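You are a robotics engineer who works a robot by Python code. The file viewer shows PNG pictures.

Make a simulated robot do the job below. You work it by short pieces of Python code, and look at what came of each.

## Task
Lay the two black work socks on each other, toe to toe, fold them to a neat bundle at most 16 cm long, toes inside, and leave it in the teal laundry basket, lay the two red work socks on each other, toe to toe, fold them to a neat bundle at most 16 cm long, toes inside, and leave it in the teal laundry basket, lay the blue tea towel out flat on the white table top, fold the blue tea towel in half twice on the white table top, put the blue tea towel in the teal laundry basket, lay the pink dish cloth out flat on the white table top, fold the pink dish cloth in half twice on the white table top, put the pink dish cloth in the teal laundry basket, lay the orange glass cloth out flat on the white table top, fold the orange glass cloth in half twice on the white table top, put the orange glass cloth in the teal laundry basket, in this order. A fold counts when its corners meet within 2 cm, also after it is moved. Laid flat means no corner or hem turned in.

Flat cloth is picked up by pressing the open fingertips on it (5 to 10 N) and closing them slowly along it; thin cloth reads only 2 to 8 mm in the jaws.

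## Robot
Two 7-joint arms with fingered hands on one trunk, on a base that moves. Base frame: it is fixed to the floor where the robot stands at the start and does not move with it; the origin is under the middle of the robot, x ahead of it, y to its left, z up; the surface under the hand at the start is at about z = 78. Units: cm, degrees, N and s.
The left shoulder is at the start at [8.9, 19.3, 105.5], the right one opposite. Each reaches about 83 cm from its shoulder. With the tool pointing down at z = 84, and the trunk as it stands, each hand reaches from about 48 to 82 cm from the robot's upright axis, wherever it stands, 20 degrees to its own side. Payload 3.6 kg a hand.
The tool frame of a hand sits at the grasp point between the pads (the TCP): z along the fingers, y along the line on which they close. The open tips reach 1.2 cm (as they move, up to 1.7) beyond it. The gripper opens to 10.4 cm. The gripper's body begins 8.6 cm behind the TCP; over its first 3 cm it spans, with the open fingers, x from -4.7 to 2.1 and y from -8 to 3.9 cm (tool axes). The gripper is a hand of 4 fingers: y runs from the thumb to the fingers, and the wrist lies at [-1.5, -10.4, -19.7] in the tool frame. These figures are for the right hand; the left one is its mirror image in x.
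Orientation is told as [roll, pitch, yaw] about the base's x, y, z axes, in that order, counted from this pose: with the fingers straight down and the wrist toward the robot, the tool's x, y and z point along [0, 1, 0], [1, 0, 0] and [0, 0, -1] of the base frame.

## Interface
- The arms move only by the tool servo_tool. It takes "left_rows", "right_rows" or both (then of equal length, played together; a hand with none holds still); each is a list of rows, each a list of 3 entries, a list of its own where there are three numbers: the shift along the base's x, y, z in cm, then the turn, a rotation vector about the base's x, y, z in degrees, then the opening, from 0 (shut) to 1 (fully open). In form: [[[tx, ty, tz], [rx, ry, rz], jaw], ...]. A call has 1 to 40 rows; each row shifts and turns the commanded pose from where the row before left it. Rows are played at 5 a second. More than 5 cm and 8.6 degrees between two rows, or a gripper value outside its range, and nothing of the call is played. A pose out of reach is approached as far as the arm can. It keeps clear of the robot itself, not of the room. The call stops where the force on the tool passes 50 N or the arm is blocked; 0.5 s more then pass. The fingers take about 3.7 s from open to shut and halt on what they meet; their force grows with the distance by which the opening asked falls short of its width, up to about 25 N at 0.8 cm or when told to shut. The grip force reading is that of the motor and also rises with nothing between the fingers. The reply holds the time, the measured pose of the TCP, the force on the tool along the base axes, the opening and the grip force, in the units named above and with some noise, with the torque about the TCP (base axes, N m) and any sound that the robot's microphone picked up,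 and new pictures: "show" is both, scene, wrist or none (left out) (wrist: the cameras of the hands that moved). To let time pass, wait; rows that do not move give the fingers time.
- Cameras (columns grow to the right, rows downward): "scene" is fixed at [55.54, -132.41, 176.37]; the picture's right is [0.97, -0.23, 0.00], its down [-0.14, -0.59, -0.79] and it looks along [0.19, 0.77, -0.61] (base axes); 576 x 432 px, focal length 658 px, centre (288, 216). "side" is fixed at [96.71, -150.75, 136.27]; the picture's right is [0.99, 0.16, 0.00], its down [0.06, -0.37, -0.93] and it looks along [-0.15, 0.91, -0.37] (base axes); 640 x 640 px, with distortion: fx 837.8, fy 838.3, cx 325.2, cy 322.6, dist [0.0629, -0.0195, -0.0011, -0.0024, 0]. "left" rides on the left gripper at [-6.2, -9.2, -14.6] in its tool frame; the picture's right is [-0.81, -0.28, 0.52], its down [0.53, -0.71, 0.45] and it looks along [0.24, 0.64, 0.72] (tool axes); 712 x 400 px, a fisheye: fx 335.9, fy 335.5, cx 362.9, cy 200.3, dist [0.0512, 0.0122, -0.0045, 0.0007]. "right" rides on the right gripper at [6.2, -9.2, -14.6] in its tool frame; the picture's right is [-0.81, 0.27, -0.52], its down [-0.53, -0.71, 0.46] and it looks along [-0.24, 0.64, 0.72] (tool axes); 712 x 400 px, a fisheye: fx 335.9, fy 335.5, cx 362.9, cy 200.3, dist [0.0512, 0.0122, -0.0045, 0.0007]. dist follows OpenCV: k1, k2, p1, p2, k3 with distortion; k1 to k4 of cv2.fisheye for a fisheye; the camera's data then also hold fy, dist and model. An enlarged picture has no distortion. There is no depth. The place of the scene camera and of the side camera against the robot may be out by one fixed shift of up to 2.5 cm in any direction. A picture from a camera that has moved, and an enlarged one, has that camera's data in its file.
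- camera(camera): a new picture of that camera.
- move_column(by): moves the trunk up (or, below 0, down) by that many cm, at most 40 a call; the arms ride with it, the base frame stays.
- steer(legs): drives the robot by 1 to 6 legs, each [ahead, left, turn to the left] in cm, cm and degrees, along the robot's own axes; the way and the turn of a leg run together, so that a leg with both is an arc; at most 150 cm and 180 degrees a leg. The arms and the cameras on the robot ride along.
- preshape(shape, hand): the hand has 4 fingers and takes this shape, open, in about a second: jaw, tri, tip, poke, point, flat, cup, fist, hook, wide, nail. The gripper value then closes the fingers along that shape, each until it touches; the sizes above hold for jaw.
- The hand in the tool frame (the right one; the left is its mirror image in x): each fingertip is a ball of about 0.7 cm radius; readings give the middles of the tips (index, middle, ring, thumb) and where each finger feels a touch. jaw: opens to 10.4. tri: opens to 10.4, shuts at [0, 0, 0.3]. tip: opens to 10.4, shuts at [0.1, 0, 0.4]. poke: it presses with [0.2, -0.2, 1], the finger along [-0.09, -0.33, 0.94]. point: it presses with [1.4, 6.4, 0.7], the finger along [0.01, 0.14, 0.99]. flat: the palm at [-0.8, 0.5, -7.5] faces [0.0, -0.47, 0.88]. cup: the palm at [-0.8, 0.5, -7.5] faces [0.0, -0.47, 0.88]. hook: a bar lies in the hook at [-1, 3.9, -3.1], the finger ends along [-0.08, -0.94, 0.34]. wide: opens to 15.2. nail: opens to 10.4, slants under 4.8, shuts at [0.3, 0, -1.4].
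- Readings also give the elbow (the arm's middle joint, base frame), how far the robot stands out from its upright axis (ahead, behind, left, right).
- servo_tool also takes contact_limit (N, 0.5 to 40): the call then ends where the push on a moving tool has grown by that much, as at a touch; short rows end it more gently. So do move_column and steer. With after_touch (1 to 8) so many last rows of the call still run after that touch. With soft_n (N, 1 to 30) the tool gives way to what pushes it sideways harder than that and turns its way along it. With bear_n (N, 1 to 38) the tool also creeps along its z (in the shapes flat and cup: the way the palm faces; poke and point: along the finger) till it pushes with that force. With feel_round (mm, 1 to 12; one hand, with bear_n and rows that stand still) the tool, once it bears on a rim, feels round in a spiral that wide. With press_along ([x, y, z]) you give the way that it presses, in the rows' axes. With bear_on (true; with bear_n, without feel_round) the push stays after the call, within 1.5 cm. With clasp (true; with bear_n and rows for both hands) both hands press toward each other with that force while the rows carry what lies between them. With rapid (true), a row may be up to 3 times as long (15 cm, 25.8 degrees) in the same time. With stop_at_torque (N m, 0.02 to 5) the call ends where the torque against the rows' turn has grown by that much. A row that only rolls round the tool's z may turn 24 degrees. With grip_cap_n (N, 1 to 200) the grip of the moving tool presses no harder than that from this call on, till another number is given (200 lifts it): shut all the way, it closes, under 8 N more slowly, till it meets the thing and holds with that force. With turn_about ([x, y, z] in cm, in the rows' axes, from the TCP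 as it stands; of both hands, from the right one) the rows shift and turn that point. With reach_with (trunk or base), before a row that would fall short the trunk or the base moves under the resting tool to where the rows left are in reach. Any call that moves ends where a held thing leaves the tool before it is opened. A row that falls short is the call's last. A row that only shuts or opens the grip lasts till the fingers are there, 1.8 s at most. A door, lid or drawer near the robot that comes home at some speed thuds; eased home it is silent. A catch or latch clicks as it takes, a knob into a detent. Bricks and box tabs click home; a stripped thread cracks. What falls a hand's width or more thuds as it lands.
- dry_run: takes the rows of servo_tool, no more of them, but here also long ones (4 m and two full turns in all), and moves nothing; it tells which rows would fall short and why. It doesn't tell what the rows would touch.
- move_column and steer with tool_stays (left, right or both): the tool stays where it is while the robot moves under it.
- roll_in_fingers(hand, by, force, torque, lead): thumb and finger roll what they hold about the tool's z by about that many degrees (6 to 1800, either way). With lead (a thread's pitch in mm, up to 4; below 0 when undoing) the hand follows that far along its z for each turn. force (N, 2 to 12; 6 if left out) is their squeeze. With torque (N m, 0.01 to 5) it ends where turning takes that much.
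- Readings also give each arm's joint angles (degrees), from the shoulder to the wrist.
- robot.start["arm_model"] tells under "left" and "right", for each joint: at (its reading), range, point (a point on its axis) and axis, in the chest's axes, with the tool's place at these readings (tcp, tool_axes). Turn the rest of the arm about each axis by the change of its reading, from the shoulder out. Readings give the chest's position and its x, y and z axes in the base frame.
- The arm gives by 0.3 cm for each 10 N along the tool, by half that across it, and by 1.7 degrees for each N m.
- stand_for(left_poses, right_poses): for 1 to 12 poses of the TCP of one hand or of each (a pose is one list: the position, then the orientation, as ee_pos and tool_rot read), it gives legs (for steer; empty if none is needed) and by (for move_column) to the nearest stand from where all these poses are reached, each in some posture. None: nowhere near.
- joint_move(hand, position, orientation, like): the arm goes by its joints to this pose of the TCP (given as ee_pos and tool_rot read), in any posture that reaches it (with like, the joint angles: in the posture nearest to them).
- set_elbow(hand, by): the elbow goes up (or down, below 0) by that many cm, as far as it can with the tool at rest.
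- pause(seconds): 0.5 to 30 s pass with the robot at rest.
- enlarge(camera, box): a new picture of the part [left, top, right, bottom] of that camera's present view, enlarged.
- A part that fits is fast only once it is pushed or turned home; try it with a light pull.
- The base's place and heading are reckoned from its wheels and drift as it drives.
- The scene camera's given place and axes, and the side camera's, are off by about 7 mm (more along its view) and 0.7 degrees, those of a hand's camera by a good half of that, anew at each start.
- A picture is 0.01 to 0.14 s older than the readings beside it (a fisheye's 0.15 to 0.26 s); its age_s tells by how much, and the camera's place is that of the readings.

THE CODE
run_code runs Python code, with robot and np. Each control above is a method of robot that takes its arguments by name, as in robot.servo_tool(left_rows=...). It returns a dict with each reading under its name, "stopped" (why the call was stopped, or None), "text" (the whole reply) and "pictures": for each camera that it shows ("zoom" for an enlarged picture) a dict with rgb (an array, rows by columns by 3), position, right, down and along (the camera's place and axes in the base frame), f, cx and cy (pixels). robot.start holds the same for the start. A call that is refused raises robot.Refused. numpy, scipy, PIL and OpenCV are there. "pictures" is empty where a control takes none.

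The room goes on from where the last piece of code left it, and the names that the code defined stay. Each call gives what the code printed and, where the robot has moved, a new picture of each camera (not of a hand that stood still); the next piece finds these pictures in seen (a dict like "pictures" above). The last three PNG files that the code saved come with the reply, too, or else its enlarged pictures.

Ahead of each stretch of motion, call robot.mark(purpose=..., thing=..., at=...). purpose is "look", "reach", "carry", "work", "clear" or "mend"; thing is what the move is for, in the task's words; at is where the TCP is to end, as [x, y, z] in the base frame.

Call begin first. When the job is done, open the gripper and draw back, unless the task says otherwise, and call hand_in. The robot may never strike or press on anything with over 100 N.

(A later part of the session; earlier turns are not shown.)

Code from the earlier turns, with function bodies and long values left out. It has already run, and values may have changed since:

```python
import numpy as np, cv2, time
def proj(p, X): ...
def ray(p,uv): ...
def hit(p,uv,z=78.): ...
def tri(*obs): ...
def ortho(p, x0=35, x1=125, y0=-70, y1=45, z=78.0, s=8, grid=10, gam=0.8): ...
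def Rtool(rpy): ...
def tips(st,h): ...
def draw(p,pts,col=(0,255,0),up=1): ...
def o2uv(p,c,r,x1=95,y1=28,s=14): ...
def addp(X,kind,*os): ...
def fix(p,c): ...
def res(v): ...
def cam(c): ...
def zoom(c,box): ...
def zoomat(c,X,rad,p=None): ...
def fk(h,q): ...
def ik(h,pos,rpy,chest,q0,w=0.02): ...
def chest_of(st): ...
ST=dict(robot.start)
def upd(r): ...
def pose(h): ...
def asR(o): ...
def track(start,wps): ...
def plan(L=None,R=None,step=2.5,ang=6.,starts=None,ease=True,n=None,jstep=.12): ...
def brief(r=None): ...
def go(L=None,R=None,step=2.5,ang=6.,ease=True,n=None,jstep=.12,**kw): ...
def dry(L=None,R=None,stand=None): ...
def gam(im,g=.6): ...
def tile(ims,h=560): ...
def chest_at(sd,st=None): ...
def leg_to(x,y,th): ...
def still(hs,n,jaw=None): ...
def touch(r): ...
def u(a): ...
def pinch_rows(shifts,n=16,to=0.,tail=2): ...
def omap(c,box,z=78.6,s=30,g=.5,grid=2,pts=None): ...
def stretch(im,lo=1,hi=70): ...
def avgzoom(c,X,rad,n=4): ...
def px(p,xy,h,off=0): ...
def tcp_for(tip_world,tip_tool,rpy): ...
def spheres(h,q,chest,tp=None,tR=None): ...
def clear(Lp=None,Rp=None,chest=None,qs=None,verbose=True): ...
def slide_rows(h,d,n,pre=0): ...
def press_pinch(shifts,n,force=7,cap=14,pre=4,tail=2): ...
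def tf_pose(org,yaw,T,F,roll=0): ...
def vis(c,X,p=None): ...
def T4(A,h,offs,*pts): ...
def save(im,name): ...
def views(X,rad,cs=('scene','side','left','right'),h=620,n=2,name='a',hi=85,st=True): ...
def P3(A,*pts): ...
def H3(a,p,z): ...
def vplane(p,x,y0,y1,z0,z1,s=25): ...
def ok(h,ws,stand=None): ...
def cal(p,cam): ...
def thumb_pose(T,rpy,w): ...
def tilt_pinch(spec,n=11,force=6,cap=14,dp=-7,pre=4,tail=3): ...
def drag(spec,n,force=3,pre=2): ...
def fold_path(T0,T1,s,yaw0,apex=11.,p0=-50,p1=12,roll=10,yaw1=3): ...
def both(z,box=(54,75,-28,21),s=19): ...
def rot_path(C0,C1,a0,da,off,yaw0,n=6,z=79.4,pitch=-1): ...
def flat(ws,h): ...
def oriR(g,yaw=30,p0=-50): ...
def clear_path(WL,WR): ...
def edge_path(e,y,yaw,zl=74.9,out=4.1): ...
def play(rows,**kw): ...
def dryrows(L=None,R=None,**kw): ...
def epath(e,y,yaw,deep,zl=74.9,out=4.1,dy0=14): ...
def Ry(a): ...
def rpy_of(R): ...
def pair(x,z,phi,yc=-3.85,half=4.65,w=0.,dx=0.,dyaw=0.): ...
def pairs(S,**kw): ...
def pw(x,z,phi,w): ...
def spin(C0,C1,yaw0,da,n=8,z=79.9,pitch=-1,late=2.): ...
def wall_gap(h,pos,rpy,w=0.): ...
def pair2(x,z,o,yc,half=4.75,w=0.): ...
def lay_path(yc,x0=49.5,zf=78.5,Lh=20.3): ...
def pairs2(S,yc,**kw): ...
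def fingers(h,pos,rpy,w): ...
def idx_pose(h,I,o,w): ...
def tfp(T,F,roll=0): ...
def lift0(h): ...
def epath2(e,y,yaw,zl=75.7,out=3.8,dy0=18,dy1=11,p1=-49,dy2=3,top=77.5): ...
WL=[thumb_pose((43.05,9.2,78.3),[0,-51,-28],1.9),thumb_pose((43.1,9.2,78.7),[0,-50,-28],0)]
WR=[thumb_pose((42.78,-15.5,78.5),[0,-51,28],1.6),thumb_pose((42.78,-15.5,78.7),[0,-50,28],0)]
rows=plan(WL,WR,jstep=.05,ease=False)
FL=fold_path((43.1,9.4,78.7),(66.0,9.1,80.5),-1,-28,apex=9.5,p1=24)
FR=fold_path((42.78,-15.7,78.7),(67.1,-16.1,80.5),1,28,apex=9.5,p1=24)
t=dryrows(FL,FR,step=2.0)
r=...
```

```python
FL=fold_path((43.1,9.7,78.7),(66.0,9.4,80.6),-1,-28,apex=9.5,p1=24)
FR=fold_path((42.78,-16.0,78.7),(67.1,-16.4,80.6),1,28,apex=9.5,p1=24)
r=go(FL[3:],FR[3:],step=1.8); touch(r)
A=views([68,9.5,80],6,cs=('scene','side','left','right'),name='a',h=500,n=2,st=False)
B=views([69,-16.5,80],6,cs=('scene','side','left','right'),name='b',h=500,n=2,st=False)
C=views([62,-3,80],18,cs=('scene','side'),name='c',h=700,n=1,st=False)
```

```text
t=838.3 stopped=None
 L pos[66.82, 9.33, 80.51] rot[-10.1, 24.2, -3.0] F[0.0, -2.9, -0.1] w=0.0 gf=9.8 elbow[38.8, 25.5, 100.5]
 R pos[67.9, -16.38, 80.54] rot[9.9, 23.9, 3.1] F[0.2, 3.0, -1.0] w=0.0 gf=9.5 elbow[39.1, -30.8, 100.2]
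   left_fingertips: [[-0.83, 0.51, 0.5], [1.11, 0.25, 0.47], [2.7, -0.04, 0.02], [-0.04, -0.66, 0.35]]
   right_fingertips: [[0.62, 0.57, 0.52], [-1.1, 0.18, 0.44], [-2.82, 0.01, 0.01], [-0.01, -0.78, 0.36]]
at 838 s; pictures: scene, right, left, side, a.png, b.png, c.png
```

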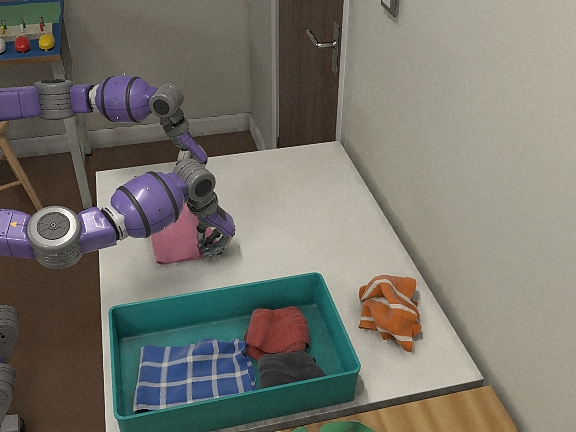

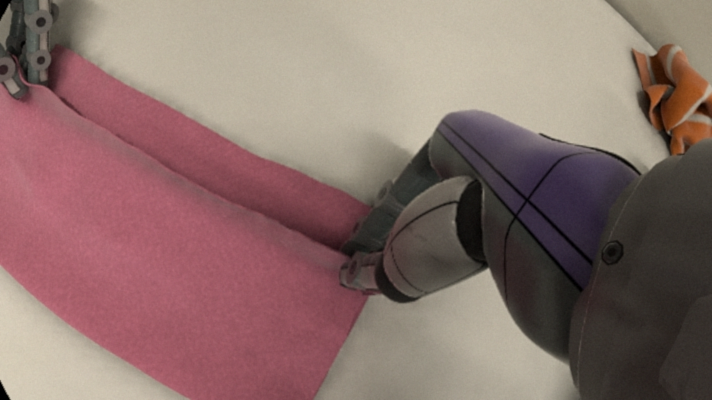

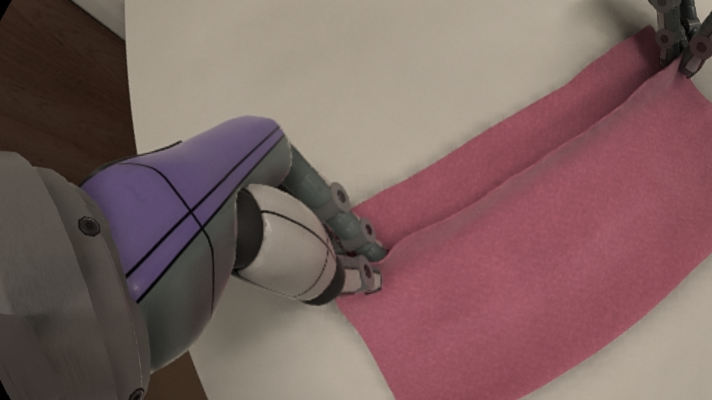

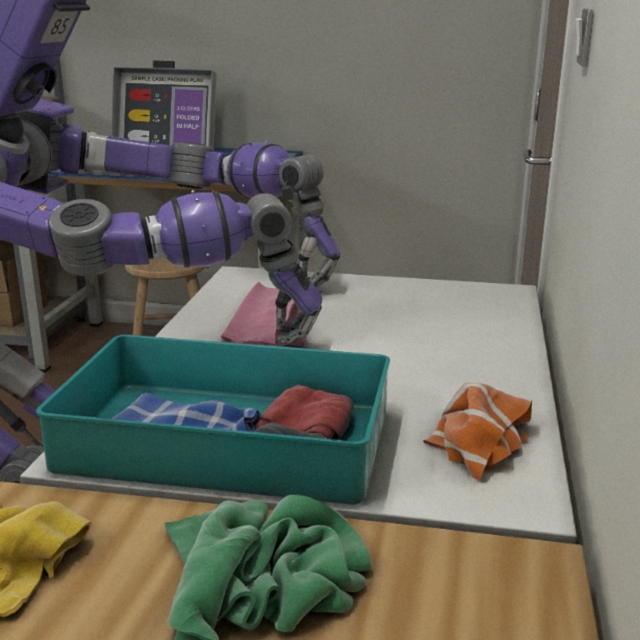

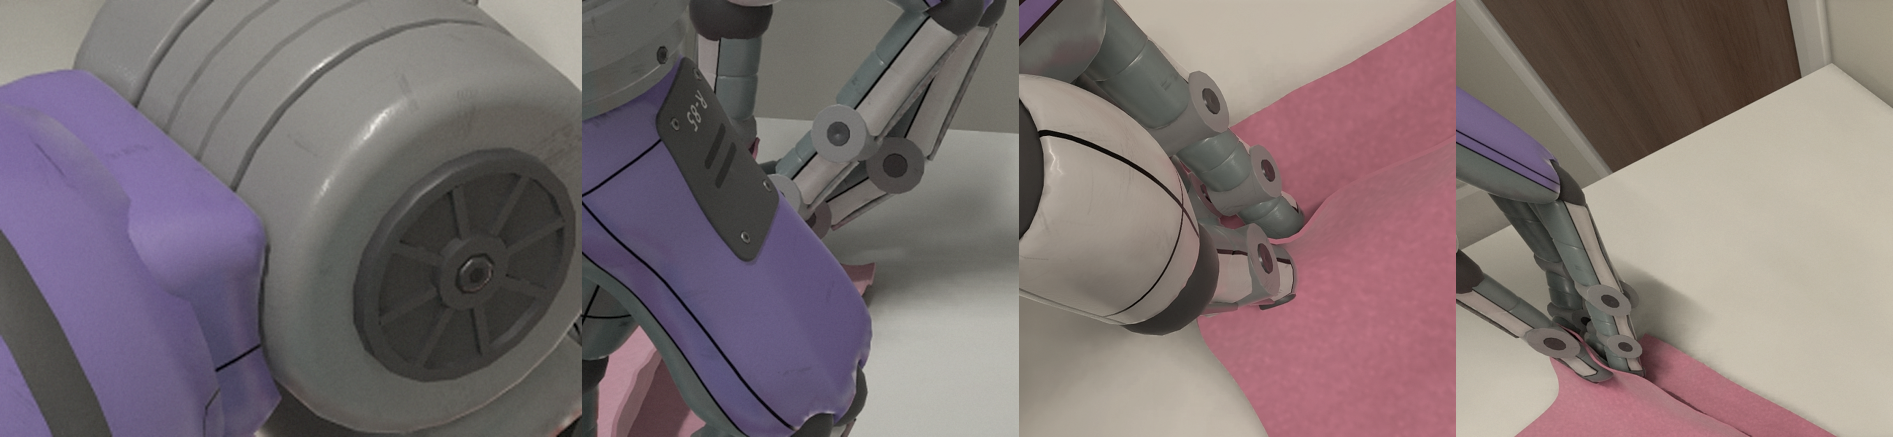

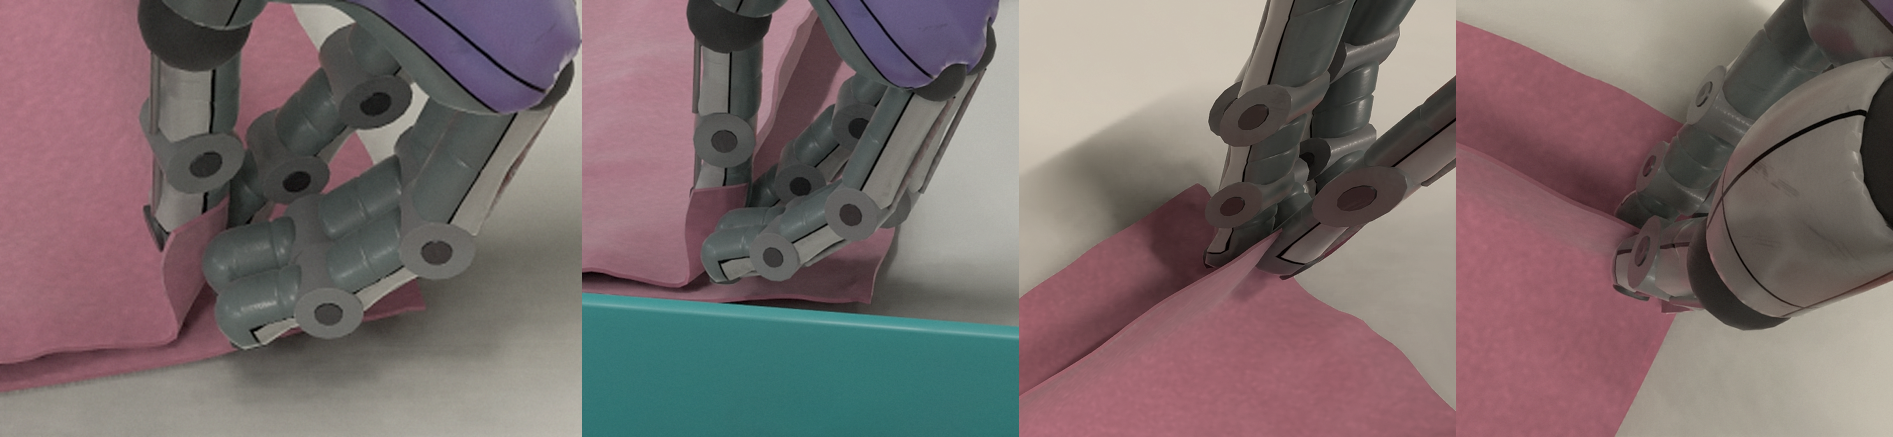

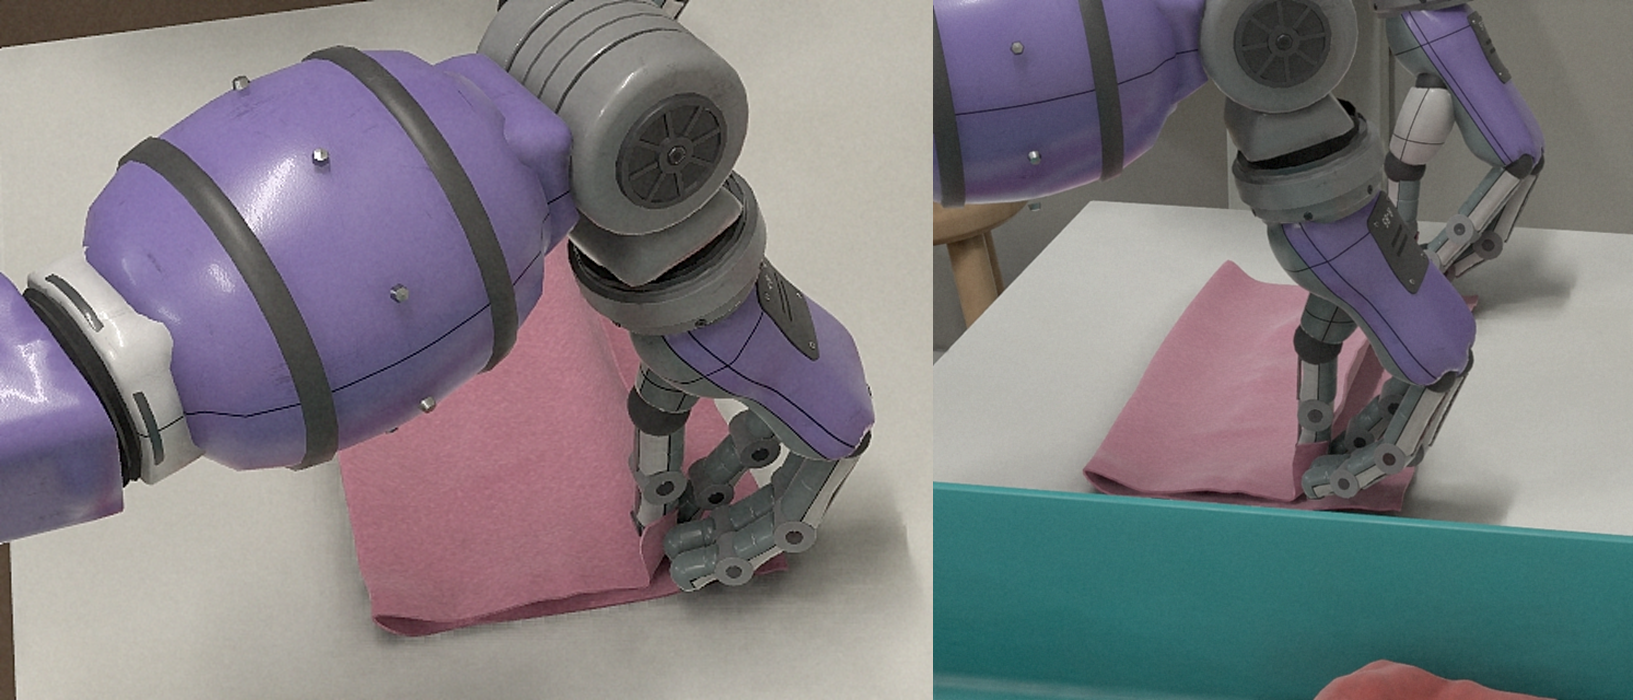

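```python
print('corner',P3(B,(228,203),(747,186)))
print('bend',P3(B,(172,343),(690,285)))
print('low corner',P3(B,(425,309),(871,302),(1198,184)))
print('crease R',P3(C,(375,620),(1086,472)))
print('crease L', H3(C[1],(1228,262),79.3))
save(both(79.0,(50,76,-25,20),20),'a')
D=views([67,10,80.5],3.5,cs=('left','right','side'),name='b',h=620,n=2,st=False)
```

```text
corner (array([ 67.66, -16.94,  80.93]), [0.02, 0.02])
bend (array([ 66.2 , -17.81,  78.28]), [0.06, 0.06])
low corner (array([ 71.31, -18.37,  78.47]), [0.03, 0.02, 0.02])
crease R (array([ 56.43, -18.17,  79.15]), [0.02, 0.02])
crease L [55.9  11.47 79.3 ]
at 838 s; pictures: a.png, b.png
```

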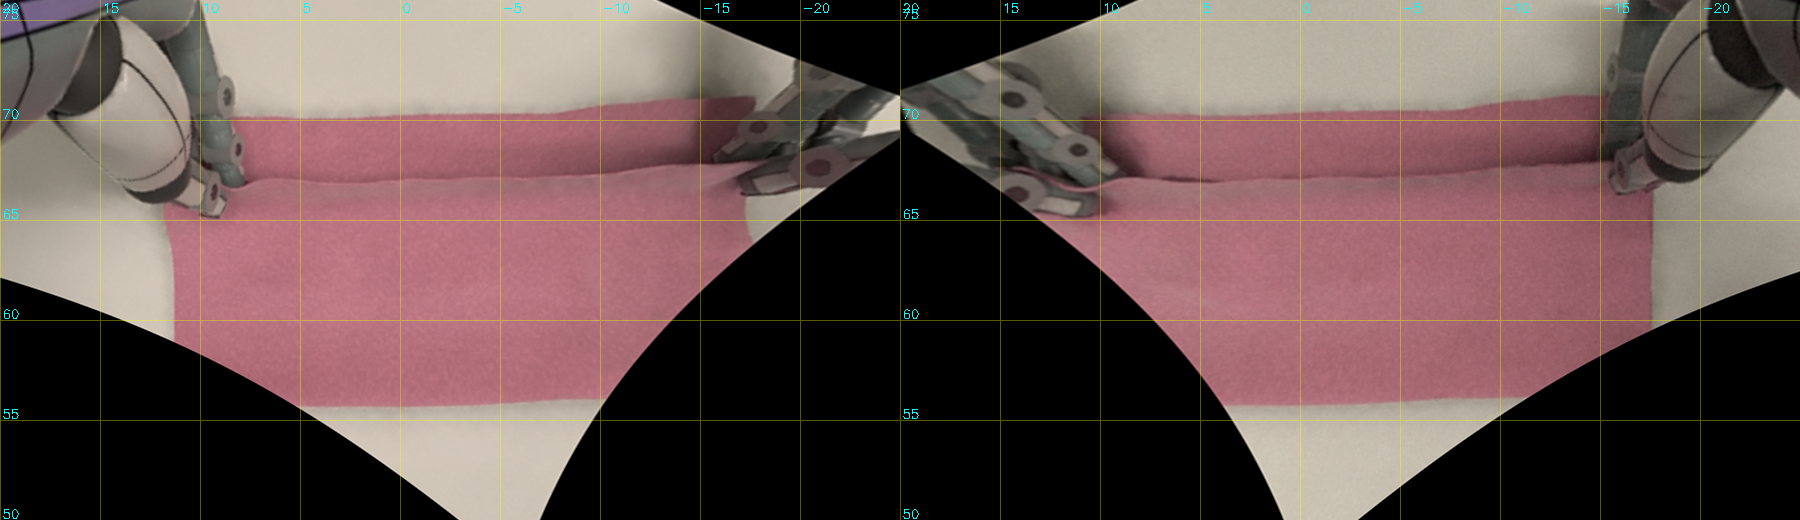

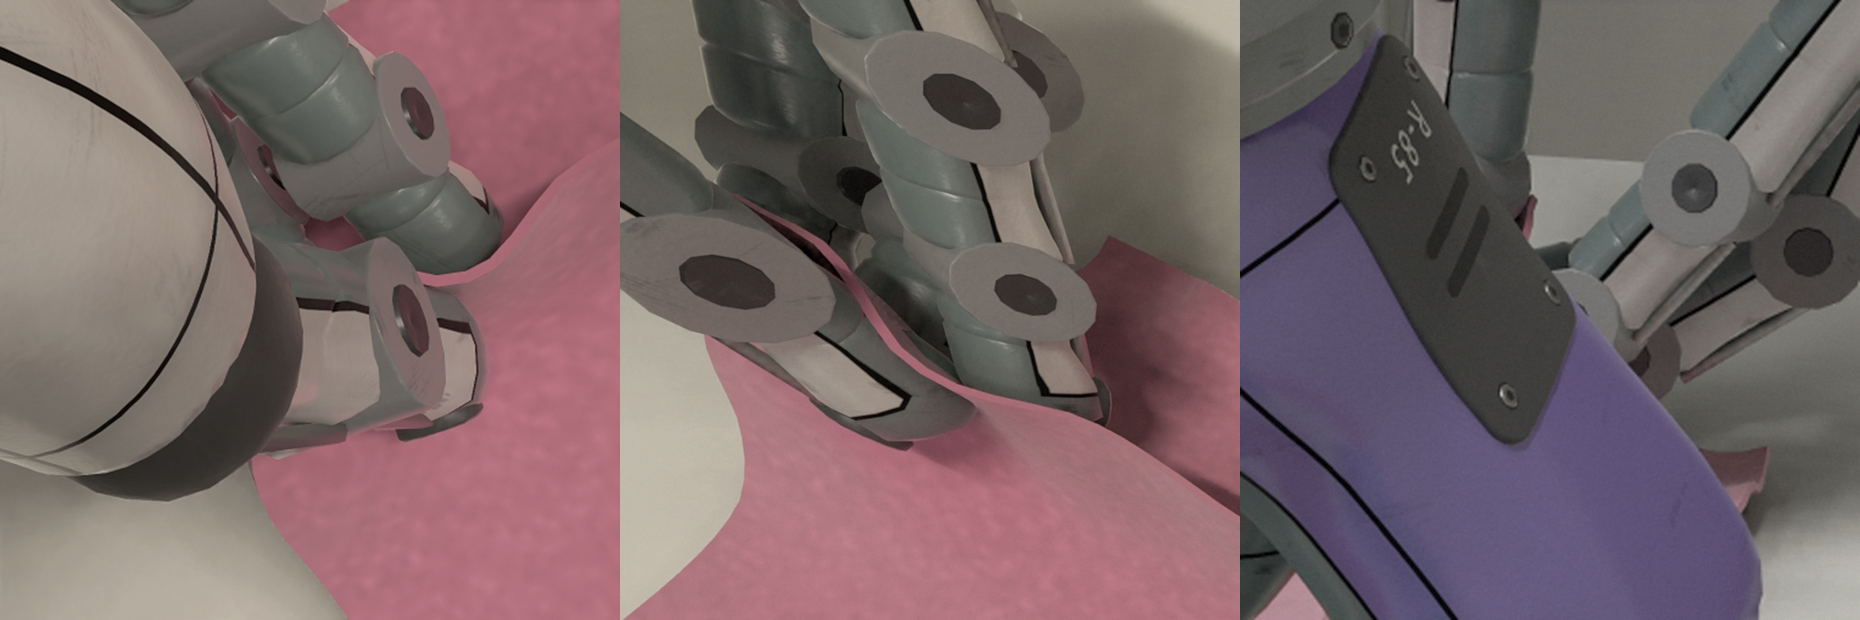

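```python
TL=(67.3,8.7,80.4); TR=(68.85,-16.3,80.4)
oL=[-10,24,-3]; oR=[10,24,3]
WL=[thumb_pose(TL,oL,0)]; WR=[thumb_pose(TR,oR,0)]
WL2=[thumb_pose(TL,oL,1.4),thumb_pose(np.add(TL,[0,0,.9]),[-9,19,-3],4.5)]; WR2=[thumb_pose(TR,oR,1.4),thumb_pose(np.add(TR,[0,0,.9]),[9,19,3],4.5)]
for w in WR2: print(fingers('right',w[0],w[1],w[2]*10.45).tolist())
print(dryrows(WL+WL2,WR+WR2,step=1.))
r=go(WL,WR,step=.7)
B=views([69.5,-16.5,80],4.5,cs=('scene','side','left'),name='b',h=560,n=2,st=False)
save(both(79.0,(50,76,-25,20),20),'a')
```

```text
[[71.4, -15.6, 79.2], [71.4, -17.2, 79.0], [71.6, -18.9, 79.0], [68.8, -16.3, 80.4], [74.7, -19.7, 81.2]]
[[74.4, -15.4, 79.3], [74.4, -17.1, 79.1], [74.7, -18.8, 79.2], [68.8, -16.3, 81.3], [77.0, -19.5, 81.9]]
N=7 every row is in reach
t=839.7 stopped=None
 L pos[68.07, 8.8, 80.31] rot[-10.0, 24.1, -3.0] F[0.1, -1.0, 0.1] w=0.0 gf=10.6 elbow[39.4, 23.6, 100.8]
 R pos[69.68, -16.43, 80.37] rot[9.8, 23.9, 2.6] F[0.1, 0.4, -0.5] w=0.0 gf=10.1 elbow[39.9, -27.9, 101.1]
at 840 s; pictures: scene, right, left, side, b.png, a.png
```

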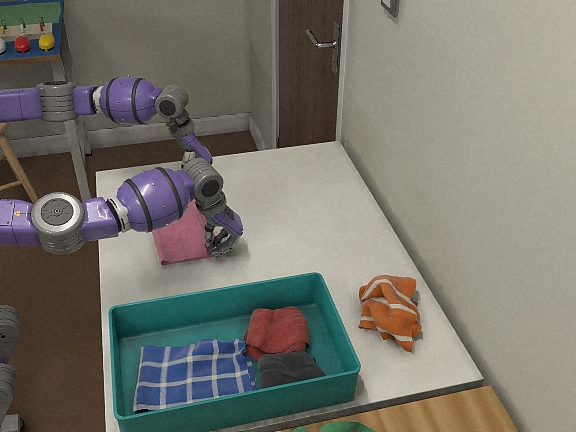

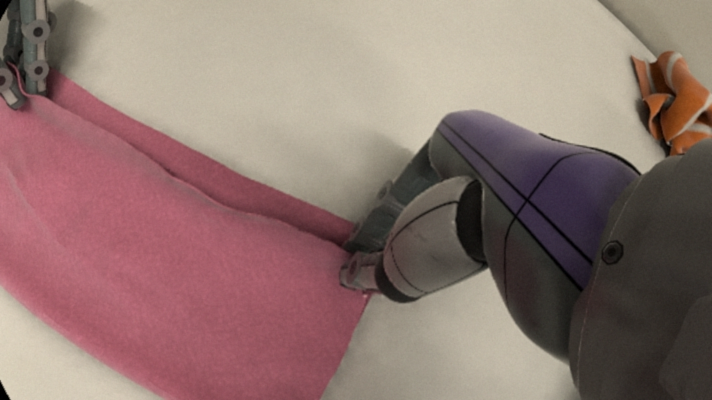

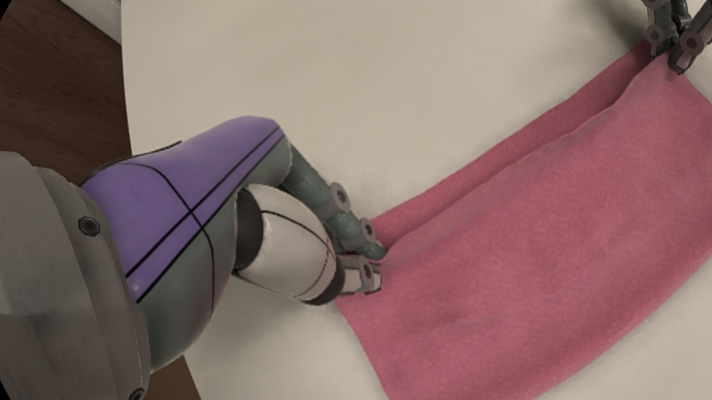

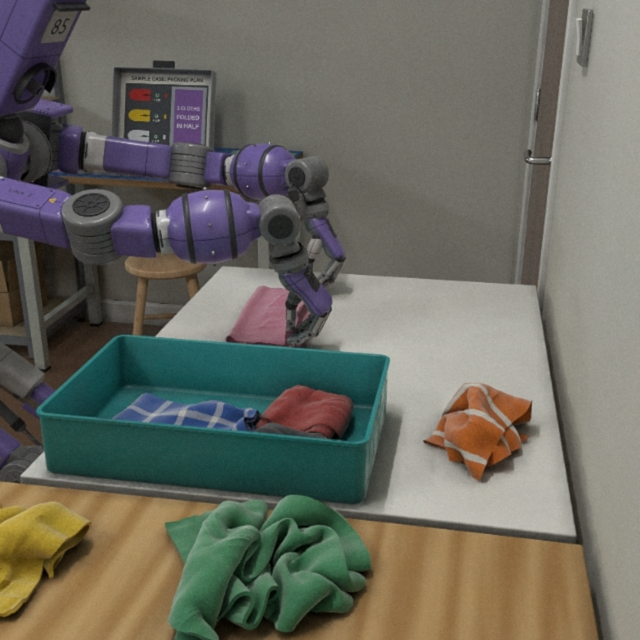

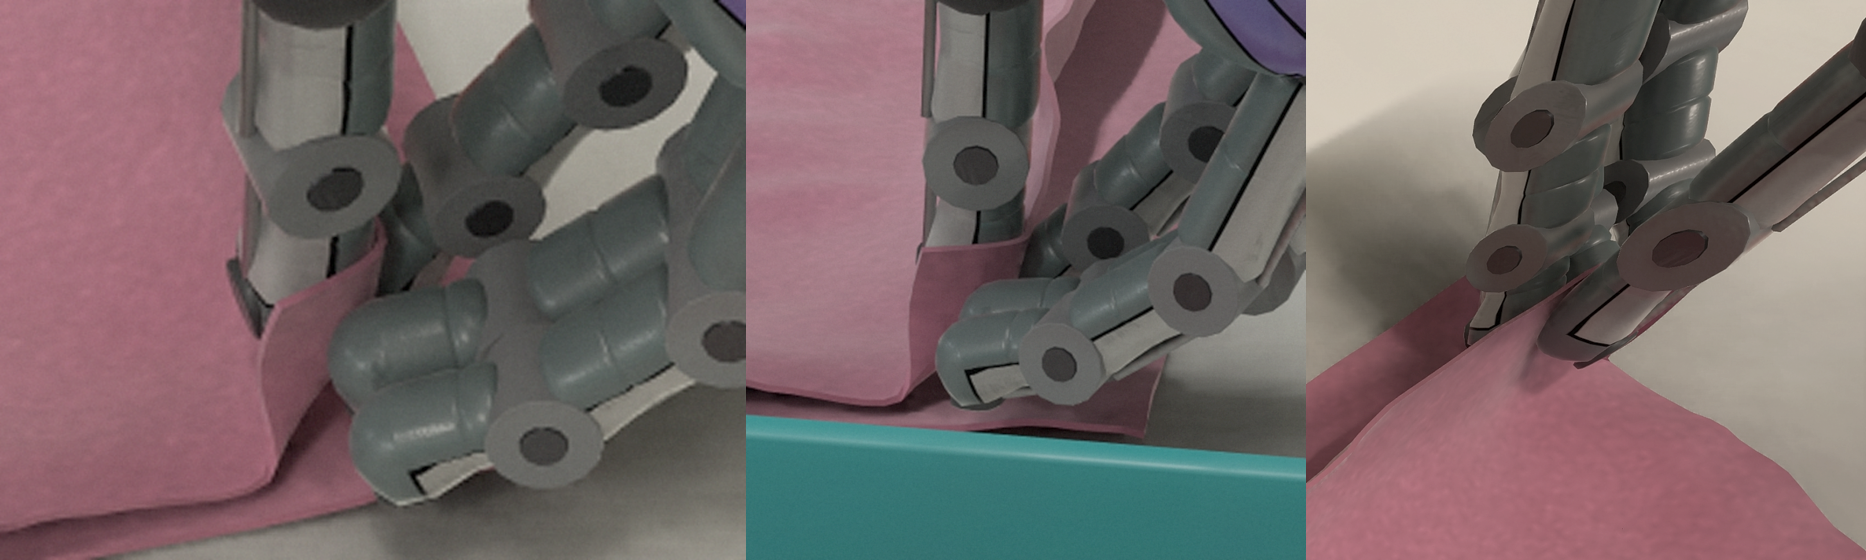

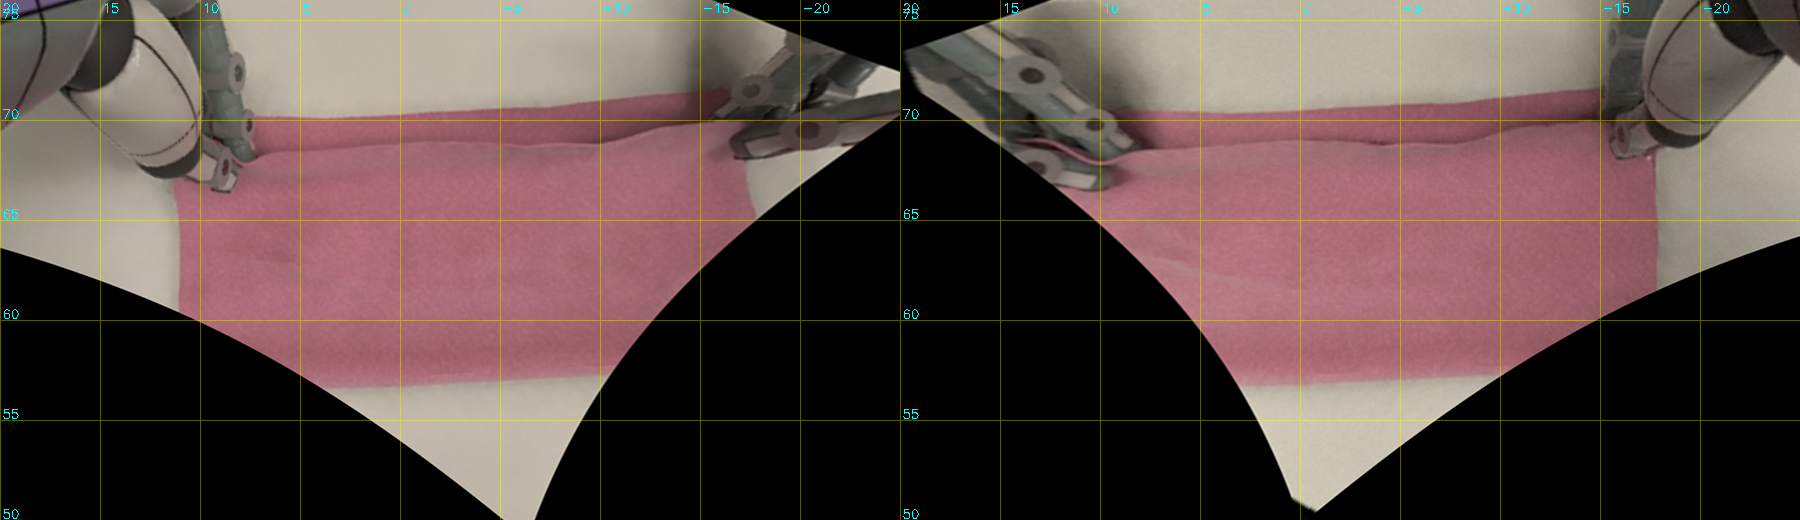

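```python
TL=(67.3,8.55,80.5); TR=(68.95,-16.15,80.5)
WL2=[thumb_pose(np.add(TL,[0,0,.3]),[-10,22,-3],1.4),thumb_pose(np.add(TL,[.1,0,.7]),[-9,14,-3],4.5)]; WR2=[thumb_pose(np.add(TR,[0,0,.3]),[10,22,3],1.4),thumb_pose(np.add(TR,[.1,0,.7]),[9,14,3],4.5)]
for w in WR2: print(fingers('right',w[0],w[1],w[2]*10.45).tolist())
t=dryrows(WL2,WR2,step=1.,jstep=.08); print(t)
robot.mark(purpose='clear',thing='pink dish cloth',at=[70,8.5,81])
r=go(WL2,WR2,step=1.,jstep=.08)
B=views([70,-16.5,80],4.5,cs=('scene','side','left'),name='b',h=560,n=2,st=False)
A=views([68.5,9.5,80],4.5,cs=('side','left','right'),name='c',h=560,n=2,st=False)
save(both(79.0,(50,76,-25,20),20),'a')
```

```text
[[71.6, -15.4, 79.7], [71.5, -17.1, 79.4], [71.8, -18.8, 79.5], [68.9, -16.1, 80.8], [74.8, -19.5, 81.8]]
[[74.8, -15.2, 79.7], [74.8, -16.9, 79.5], [75.0, -18.6, 79.6], [69.0, -16.1, 81.2], [77.1, -19.4, 82.5]]
N=7 every row is in reach
t=841.6 stopped=None
 L pos[70.36, 8.43, 80.77] rot[-8.7, 13.6, -3.1] F[-0.2, -0.3, -0.2] w=4.19 gf=0.1 elbow[38.8, 25.4, 100.2]
 R pos[72.03, -15.99, 80.74] rot[9.0, 14.5, 3.0] F[0.5, -0.4, -0.4] w=4.21 gf=0.0 elbow[39.5, -29.8, 100.6]
at 842 s; pictures: scene, right, left, side, b.png, c.png, a.png
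```

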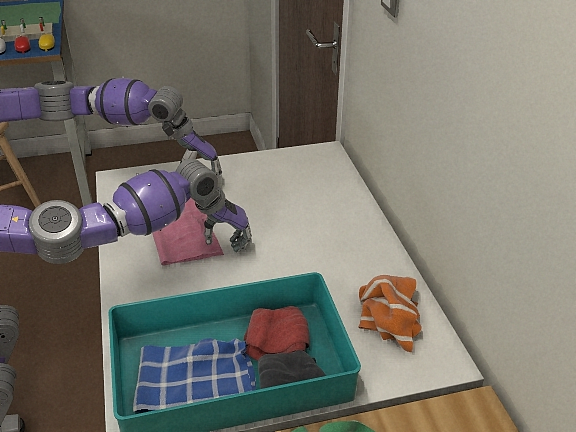

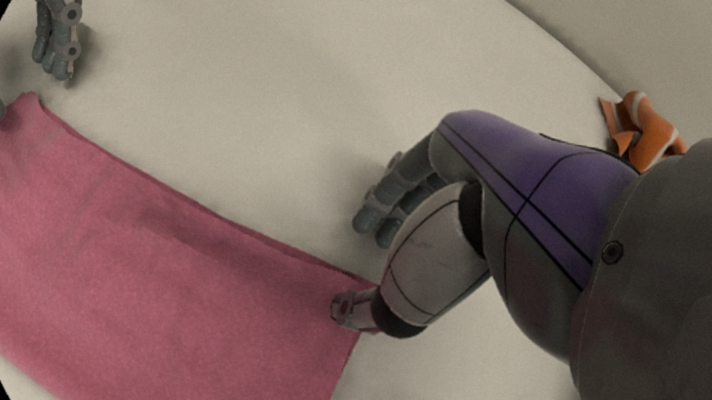

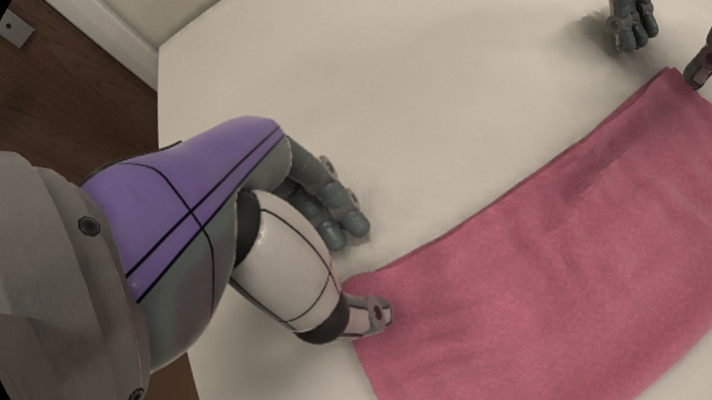

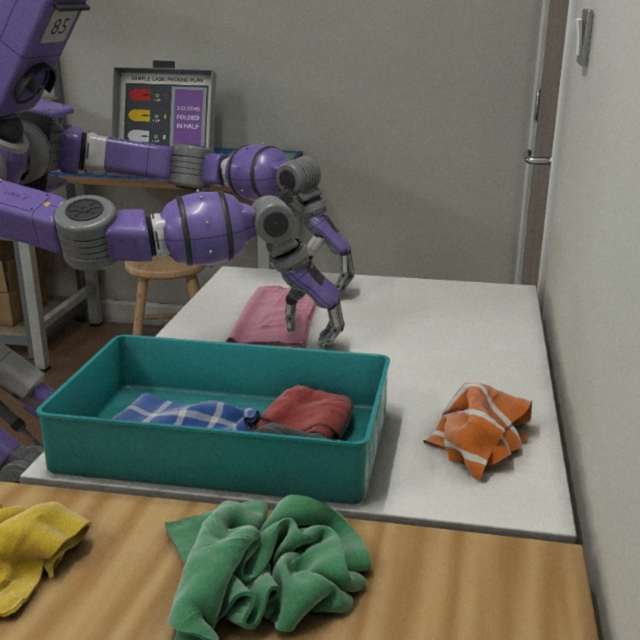

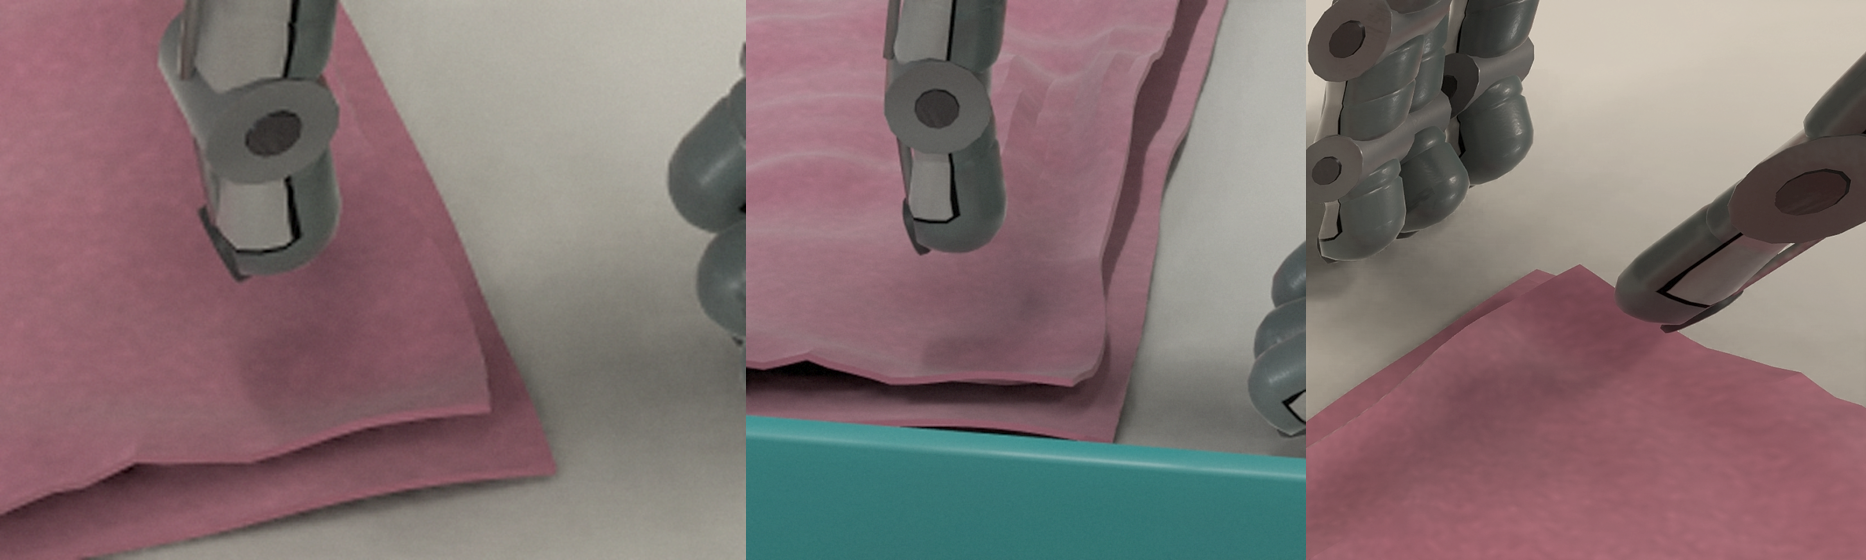

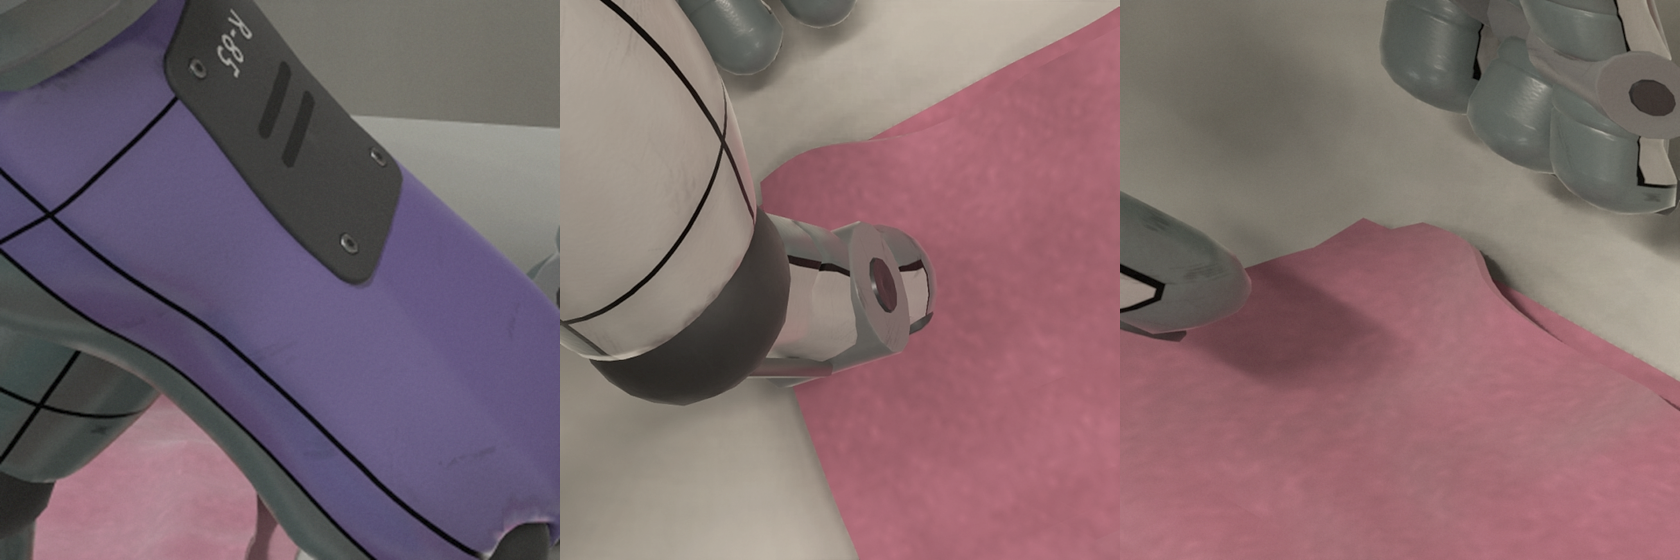

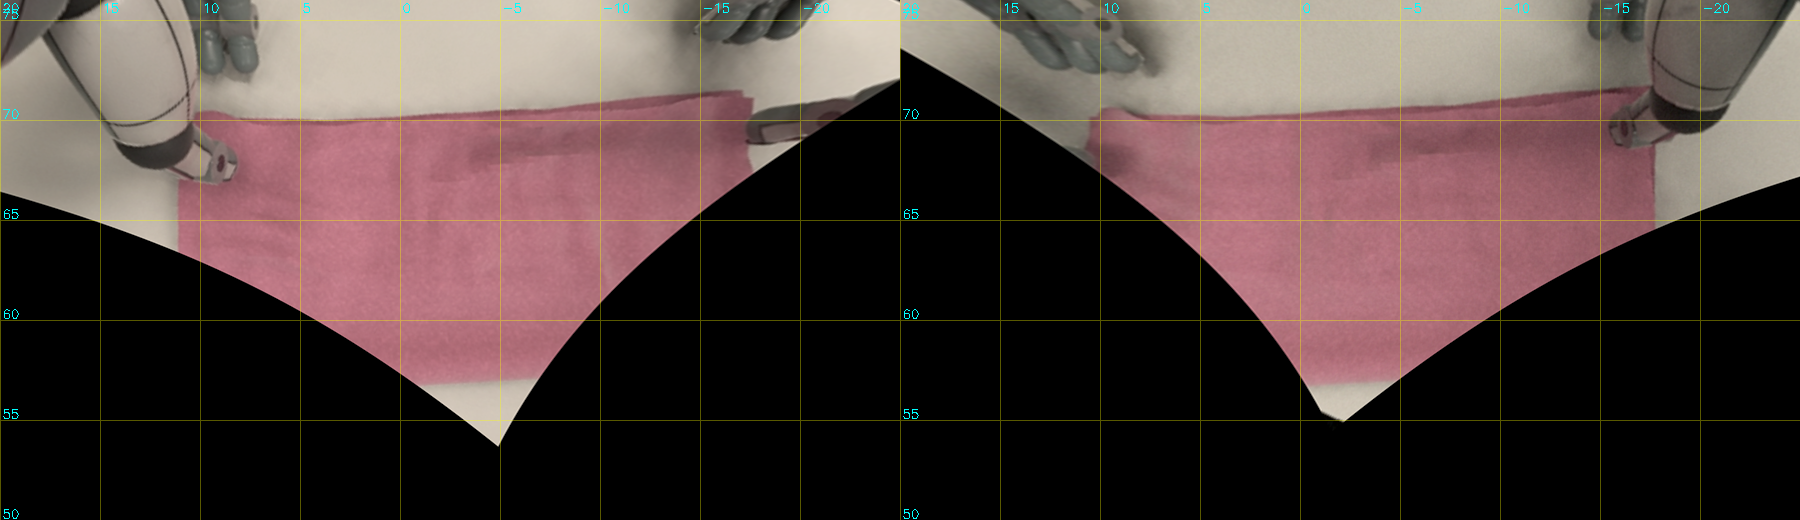

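```python
print('R top',P3(B,(489,412),(1074,385),(1581,265)))
print('R low',P3(B,(555,473),(1114,441),(1538,270)))
print('L tip',H3(A[2],(1364,218),79.0),H3(A[2],(1364,218),78.5))
print(ST['robot x, y, heading'])
```

```text
R top (array([ 71.08, -17.91,  78.81]), [0.03, 0.02, 0.05])
R low (array([ 71.77, -18.25,  78.02]), [0.05, 0.03, 0.05])
L tip [70.14 10.57 79.  ] [70.23 11.17 78.5 ]
[0.54, -3.09, -0.1]
at 842 s; pictures: none, as the robot has not moved
```

```python
C0=(63.8,-3.5); C1=(57.2,-3.2)
for yl,yr,ol,orr in [(42,82,11,-10.5),(35,82,11.5,-10.5),(30,85,11.5,-10.5),(35,90,11.5,-10.5)]:
    PL=rot_path(C0,C1,93,-93,ol,yl,n=6,z=79.8); PR=rot_path(C0,C1,93,-93,orr,yr,n=6,z=79.8)
    print(yl,yr,dry(PL,PR).split('\n')[0][:300]); clear_path(PL,PR)
print([np.round(p[0],1) for p in PL],[np.round(p[0],1) for p in PR])
```

```text
42 82 every row is in reach
(6.7, 'cam', 'knuckle') (5.8, 'cam', 'knuckle') (6.2, 'cam', 'knuckle') (6.0, 'cam', 'knuckle') (6.2, 'cam', 'knuckle') (6.0, 'cam', 'knuckle') (6.6, 'cam', 'knuckle') 
35 82 every row is in reach
(7.9, 'cam', 'knuckle') (7.1, 'cam', 'knuckle') (7.6, 'cam', 'knuckle') (7.5, 'cam', 'knuckle') (7.7, 'cam', 'knuckle') (7.8, 'cam', 'knuckle') (6.7, 'fore', 'cam') 
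30 85 every row is in reach
(7.8, 'cam', 'knuckle') (8.1, 'cam', 'knuckle') (8.2, 'cam', 'knuckle') (8.7, 'cam', 'knuckle') (7.5, 'cam', 'knuckle') (8.1, 'cam', 'knuckle') (6.3, 'elbow', 'cam') 
35 90 every row is in reach
(7.5, 'cam', 'knuckle') (7.2, 'cam', 'knuckle') (7.8, 'cam', 'knuckle') (7.2, 'cam', 'knuckle') (7.7, 'cam', 'knuckle') (7.3, 'cam', 'knuckle') (7.0, 'cam', 'knuckle') 
[array([63.2,  8. , 79.8]), array([65.2,  7.8, 79.8]), array([67. ,  6.8, 79.8]), array([68.4,  5. , 79.8]), array([69.3,  2.6, 79.8]), array([69.4, -0.2, 79.8]), array([68.7, -3.2, 79.8])] [array([ 64.3, -14. ,  79.8]), array([ 60.4, -13.7,  79.8]), array([ 56.7, -12.7,  79.8]), array([ 53.3, -11. ,  79.8]), array([50.4, -8.7, 79.8]), array([48.2, -6.1, 79.8]), array([46.7, -3.2, 79.8])]
at 842 s; pictures: scene, side
```

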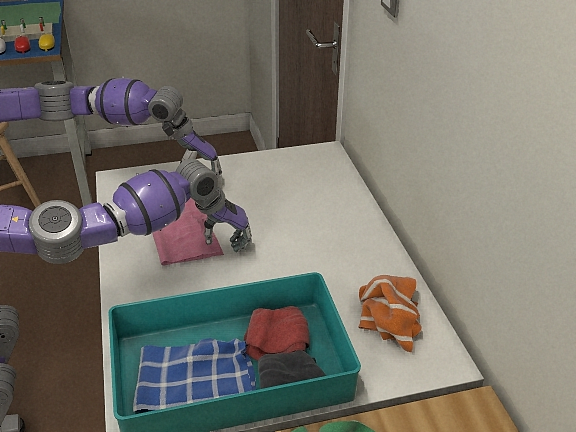

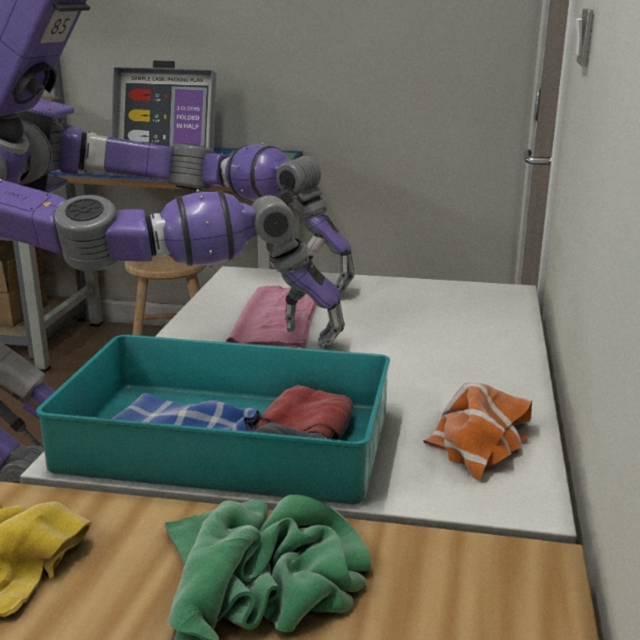

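```python
C0=(63.9,-3.5); C1=(57.0,-3.2)
PL=rot_path(C0,C1,93,-93,11,35,n=6,z=80.2); PR=rot_path(C0,C1,93,-93,-10.2,85,n=6,z=80.2)
WL=[((70,8.5,84.5),[-6,9,2],.4),(PL[0][0]+[1.5,.3,5.5],[-1,1,26],.05),(PL[0][0]+[0,0,3.],PL[0][1],0)]
WR=[((71.5,-16,84.5),[6,9,12],.4),(PR[0][0]+[1.5,-.8,5.5],[1,1,66],.05),(PR[0][0]+[0,0,3.],PR[0][1],0)]
t=dryrows(WL,WR,step=2.,ang=7); print(t); clear_path(WL,WR)
if 'every' in t:
    robot.mark(purpose='reach',thing='pink dish cloth',at=list(map(float,PR[0][0])))
    r=go(WL,WR,step=2.,ang=7)
    save(np.hstack([omap('scene',(50,78,-25,20),z=79,s=20,g=.8,grid=5),omap('side',(50,78,-25,20),z=79,s=20,g=.8,grid=5)]),'a')
    save(both(79.0,(50,78,-25,20),20),'b')
```

```text
N=15 every row is in reach
(9.9, 'cam', 'cam') (10.1, 'cam', 'knuckle') (7.1, 'cam', 'knuckle') 
t=845.1 stopped=None
 L pos[63.3, 7.53, 83.21] rot[-0.1, -0.8, 34.9] F[-0.2, 0.0, -0.1] w=0.0 gf=3.1 elbow[38.3, 27.2, 101.1]
 R pos[64.4, -13.69, 83.22] rot[0.1, -1.6, 85.3] F[0.2, -0.2, 0.4] w=0.0 gf=7.4 elbow[37.8, -33.7, 98.4]
at 845 s; pictures: scene, right, left, side, a.png, b.png
```

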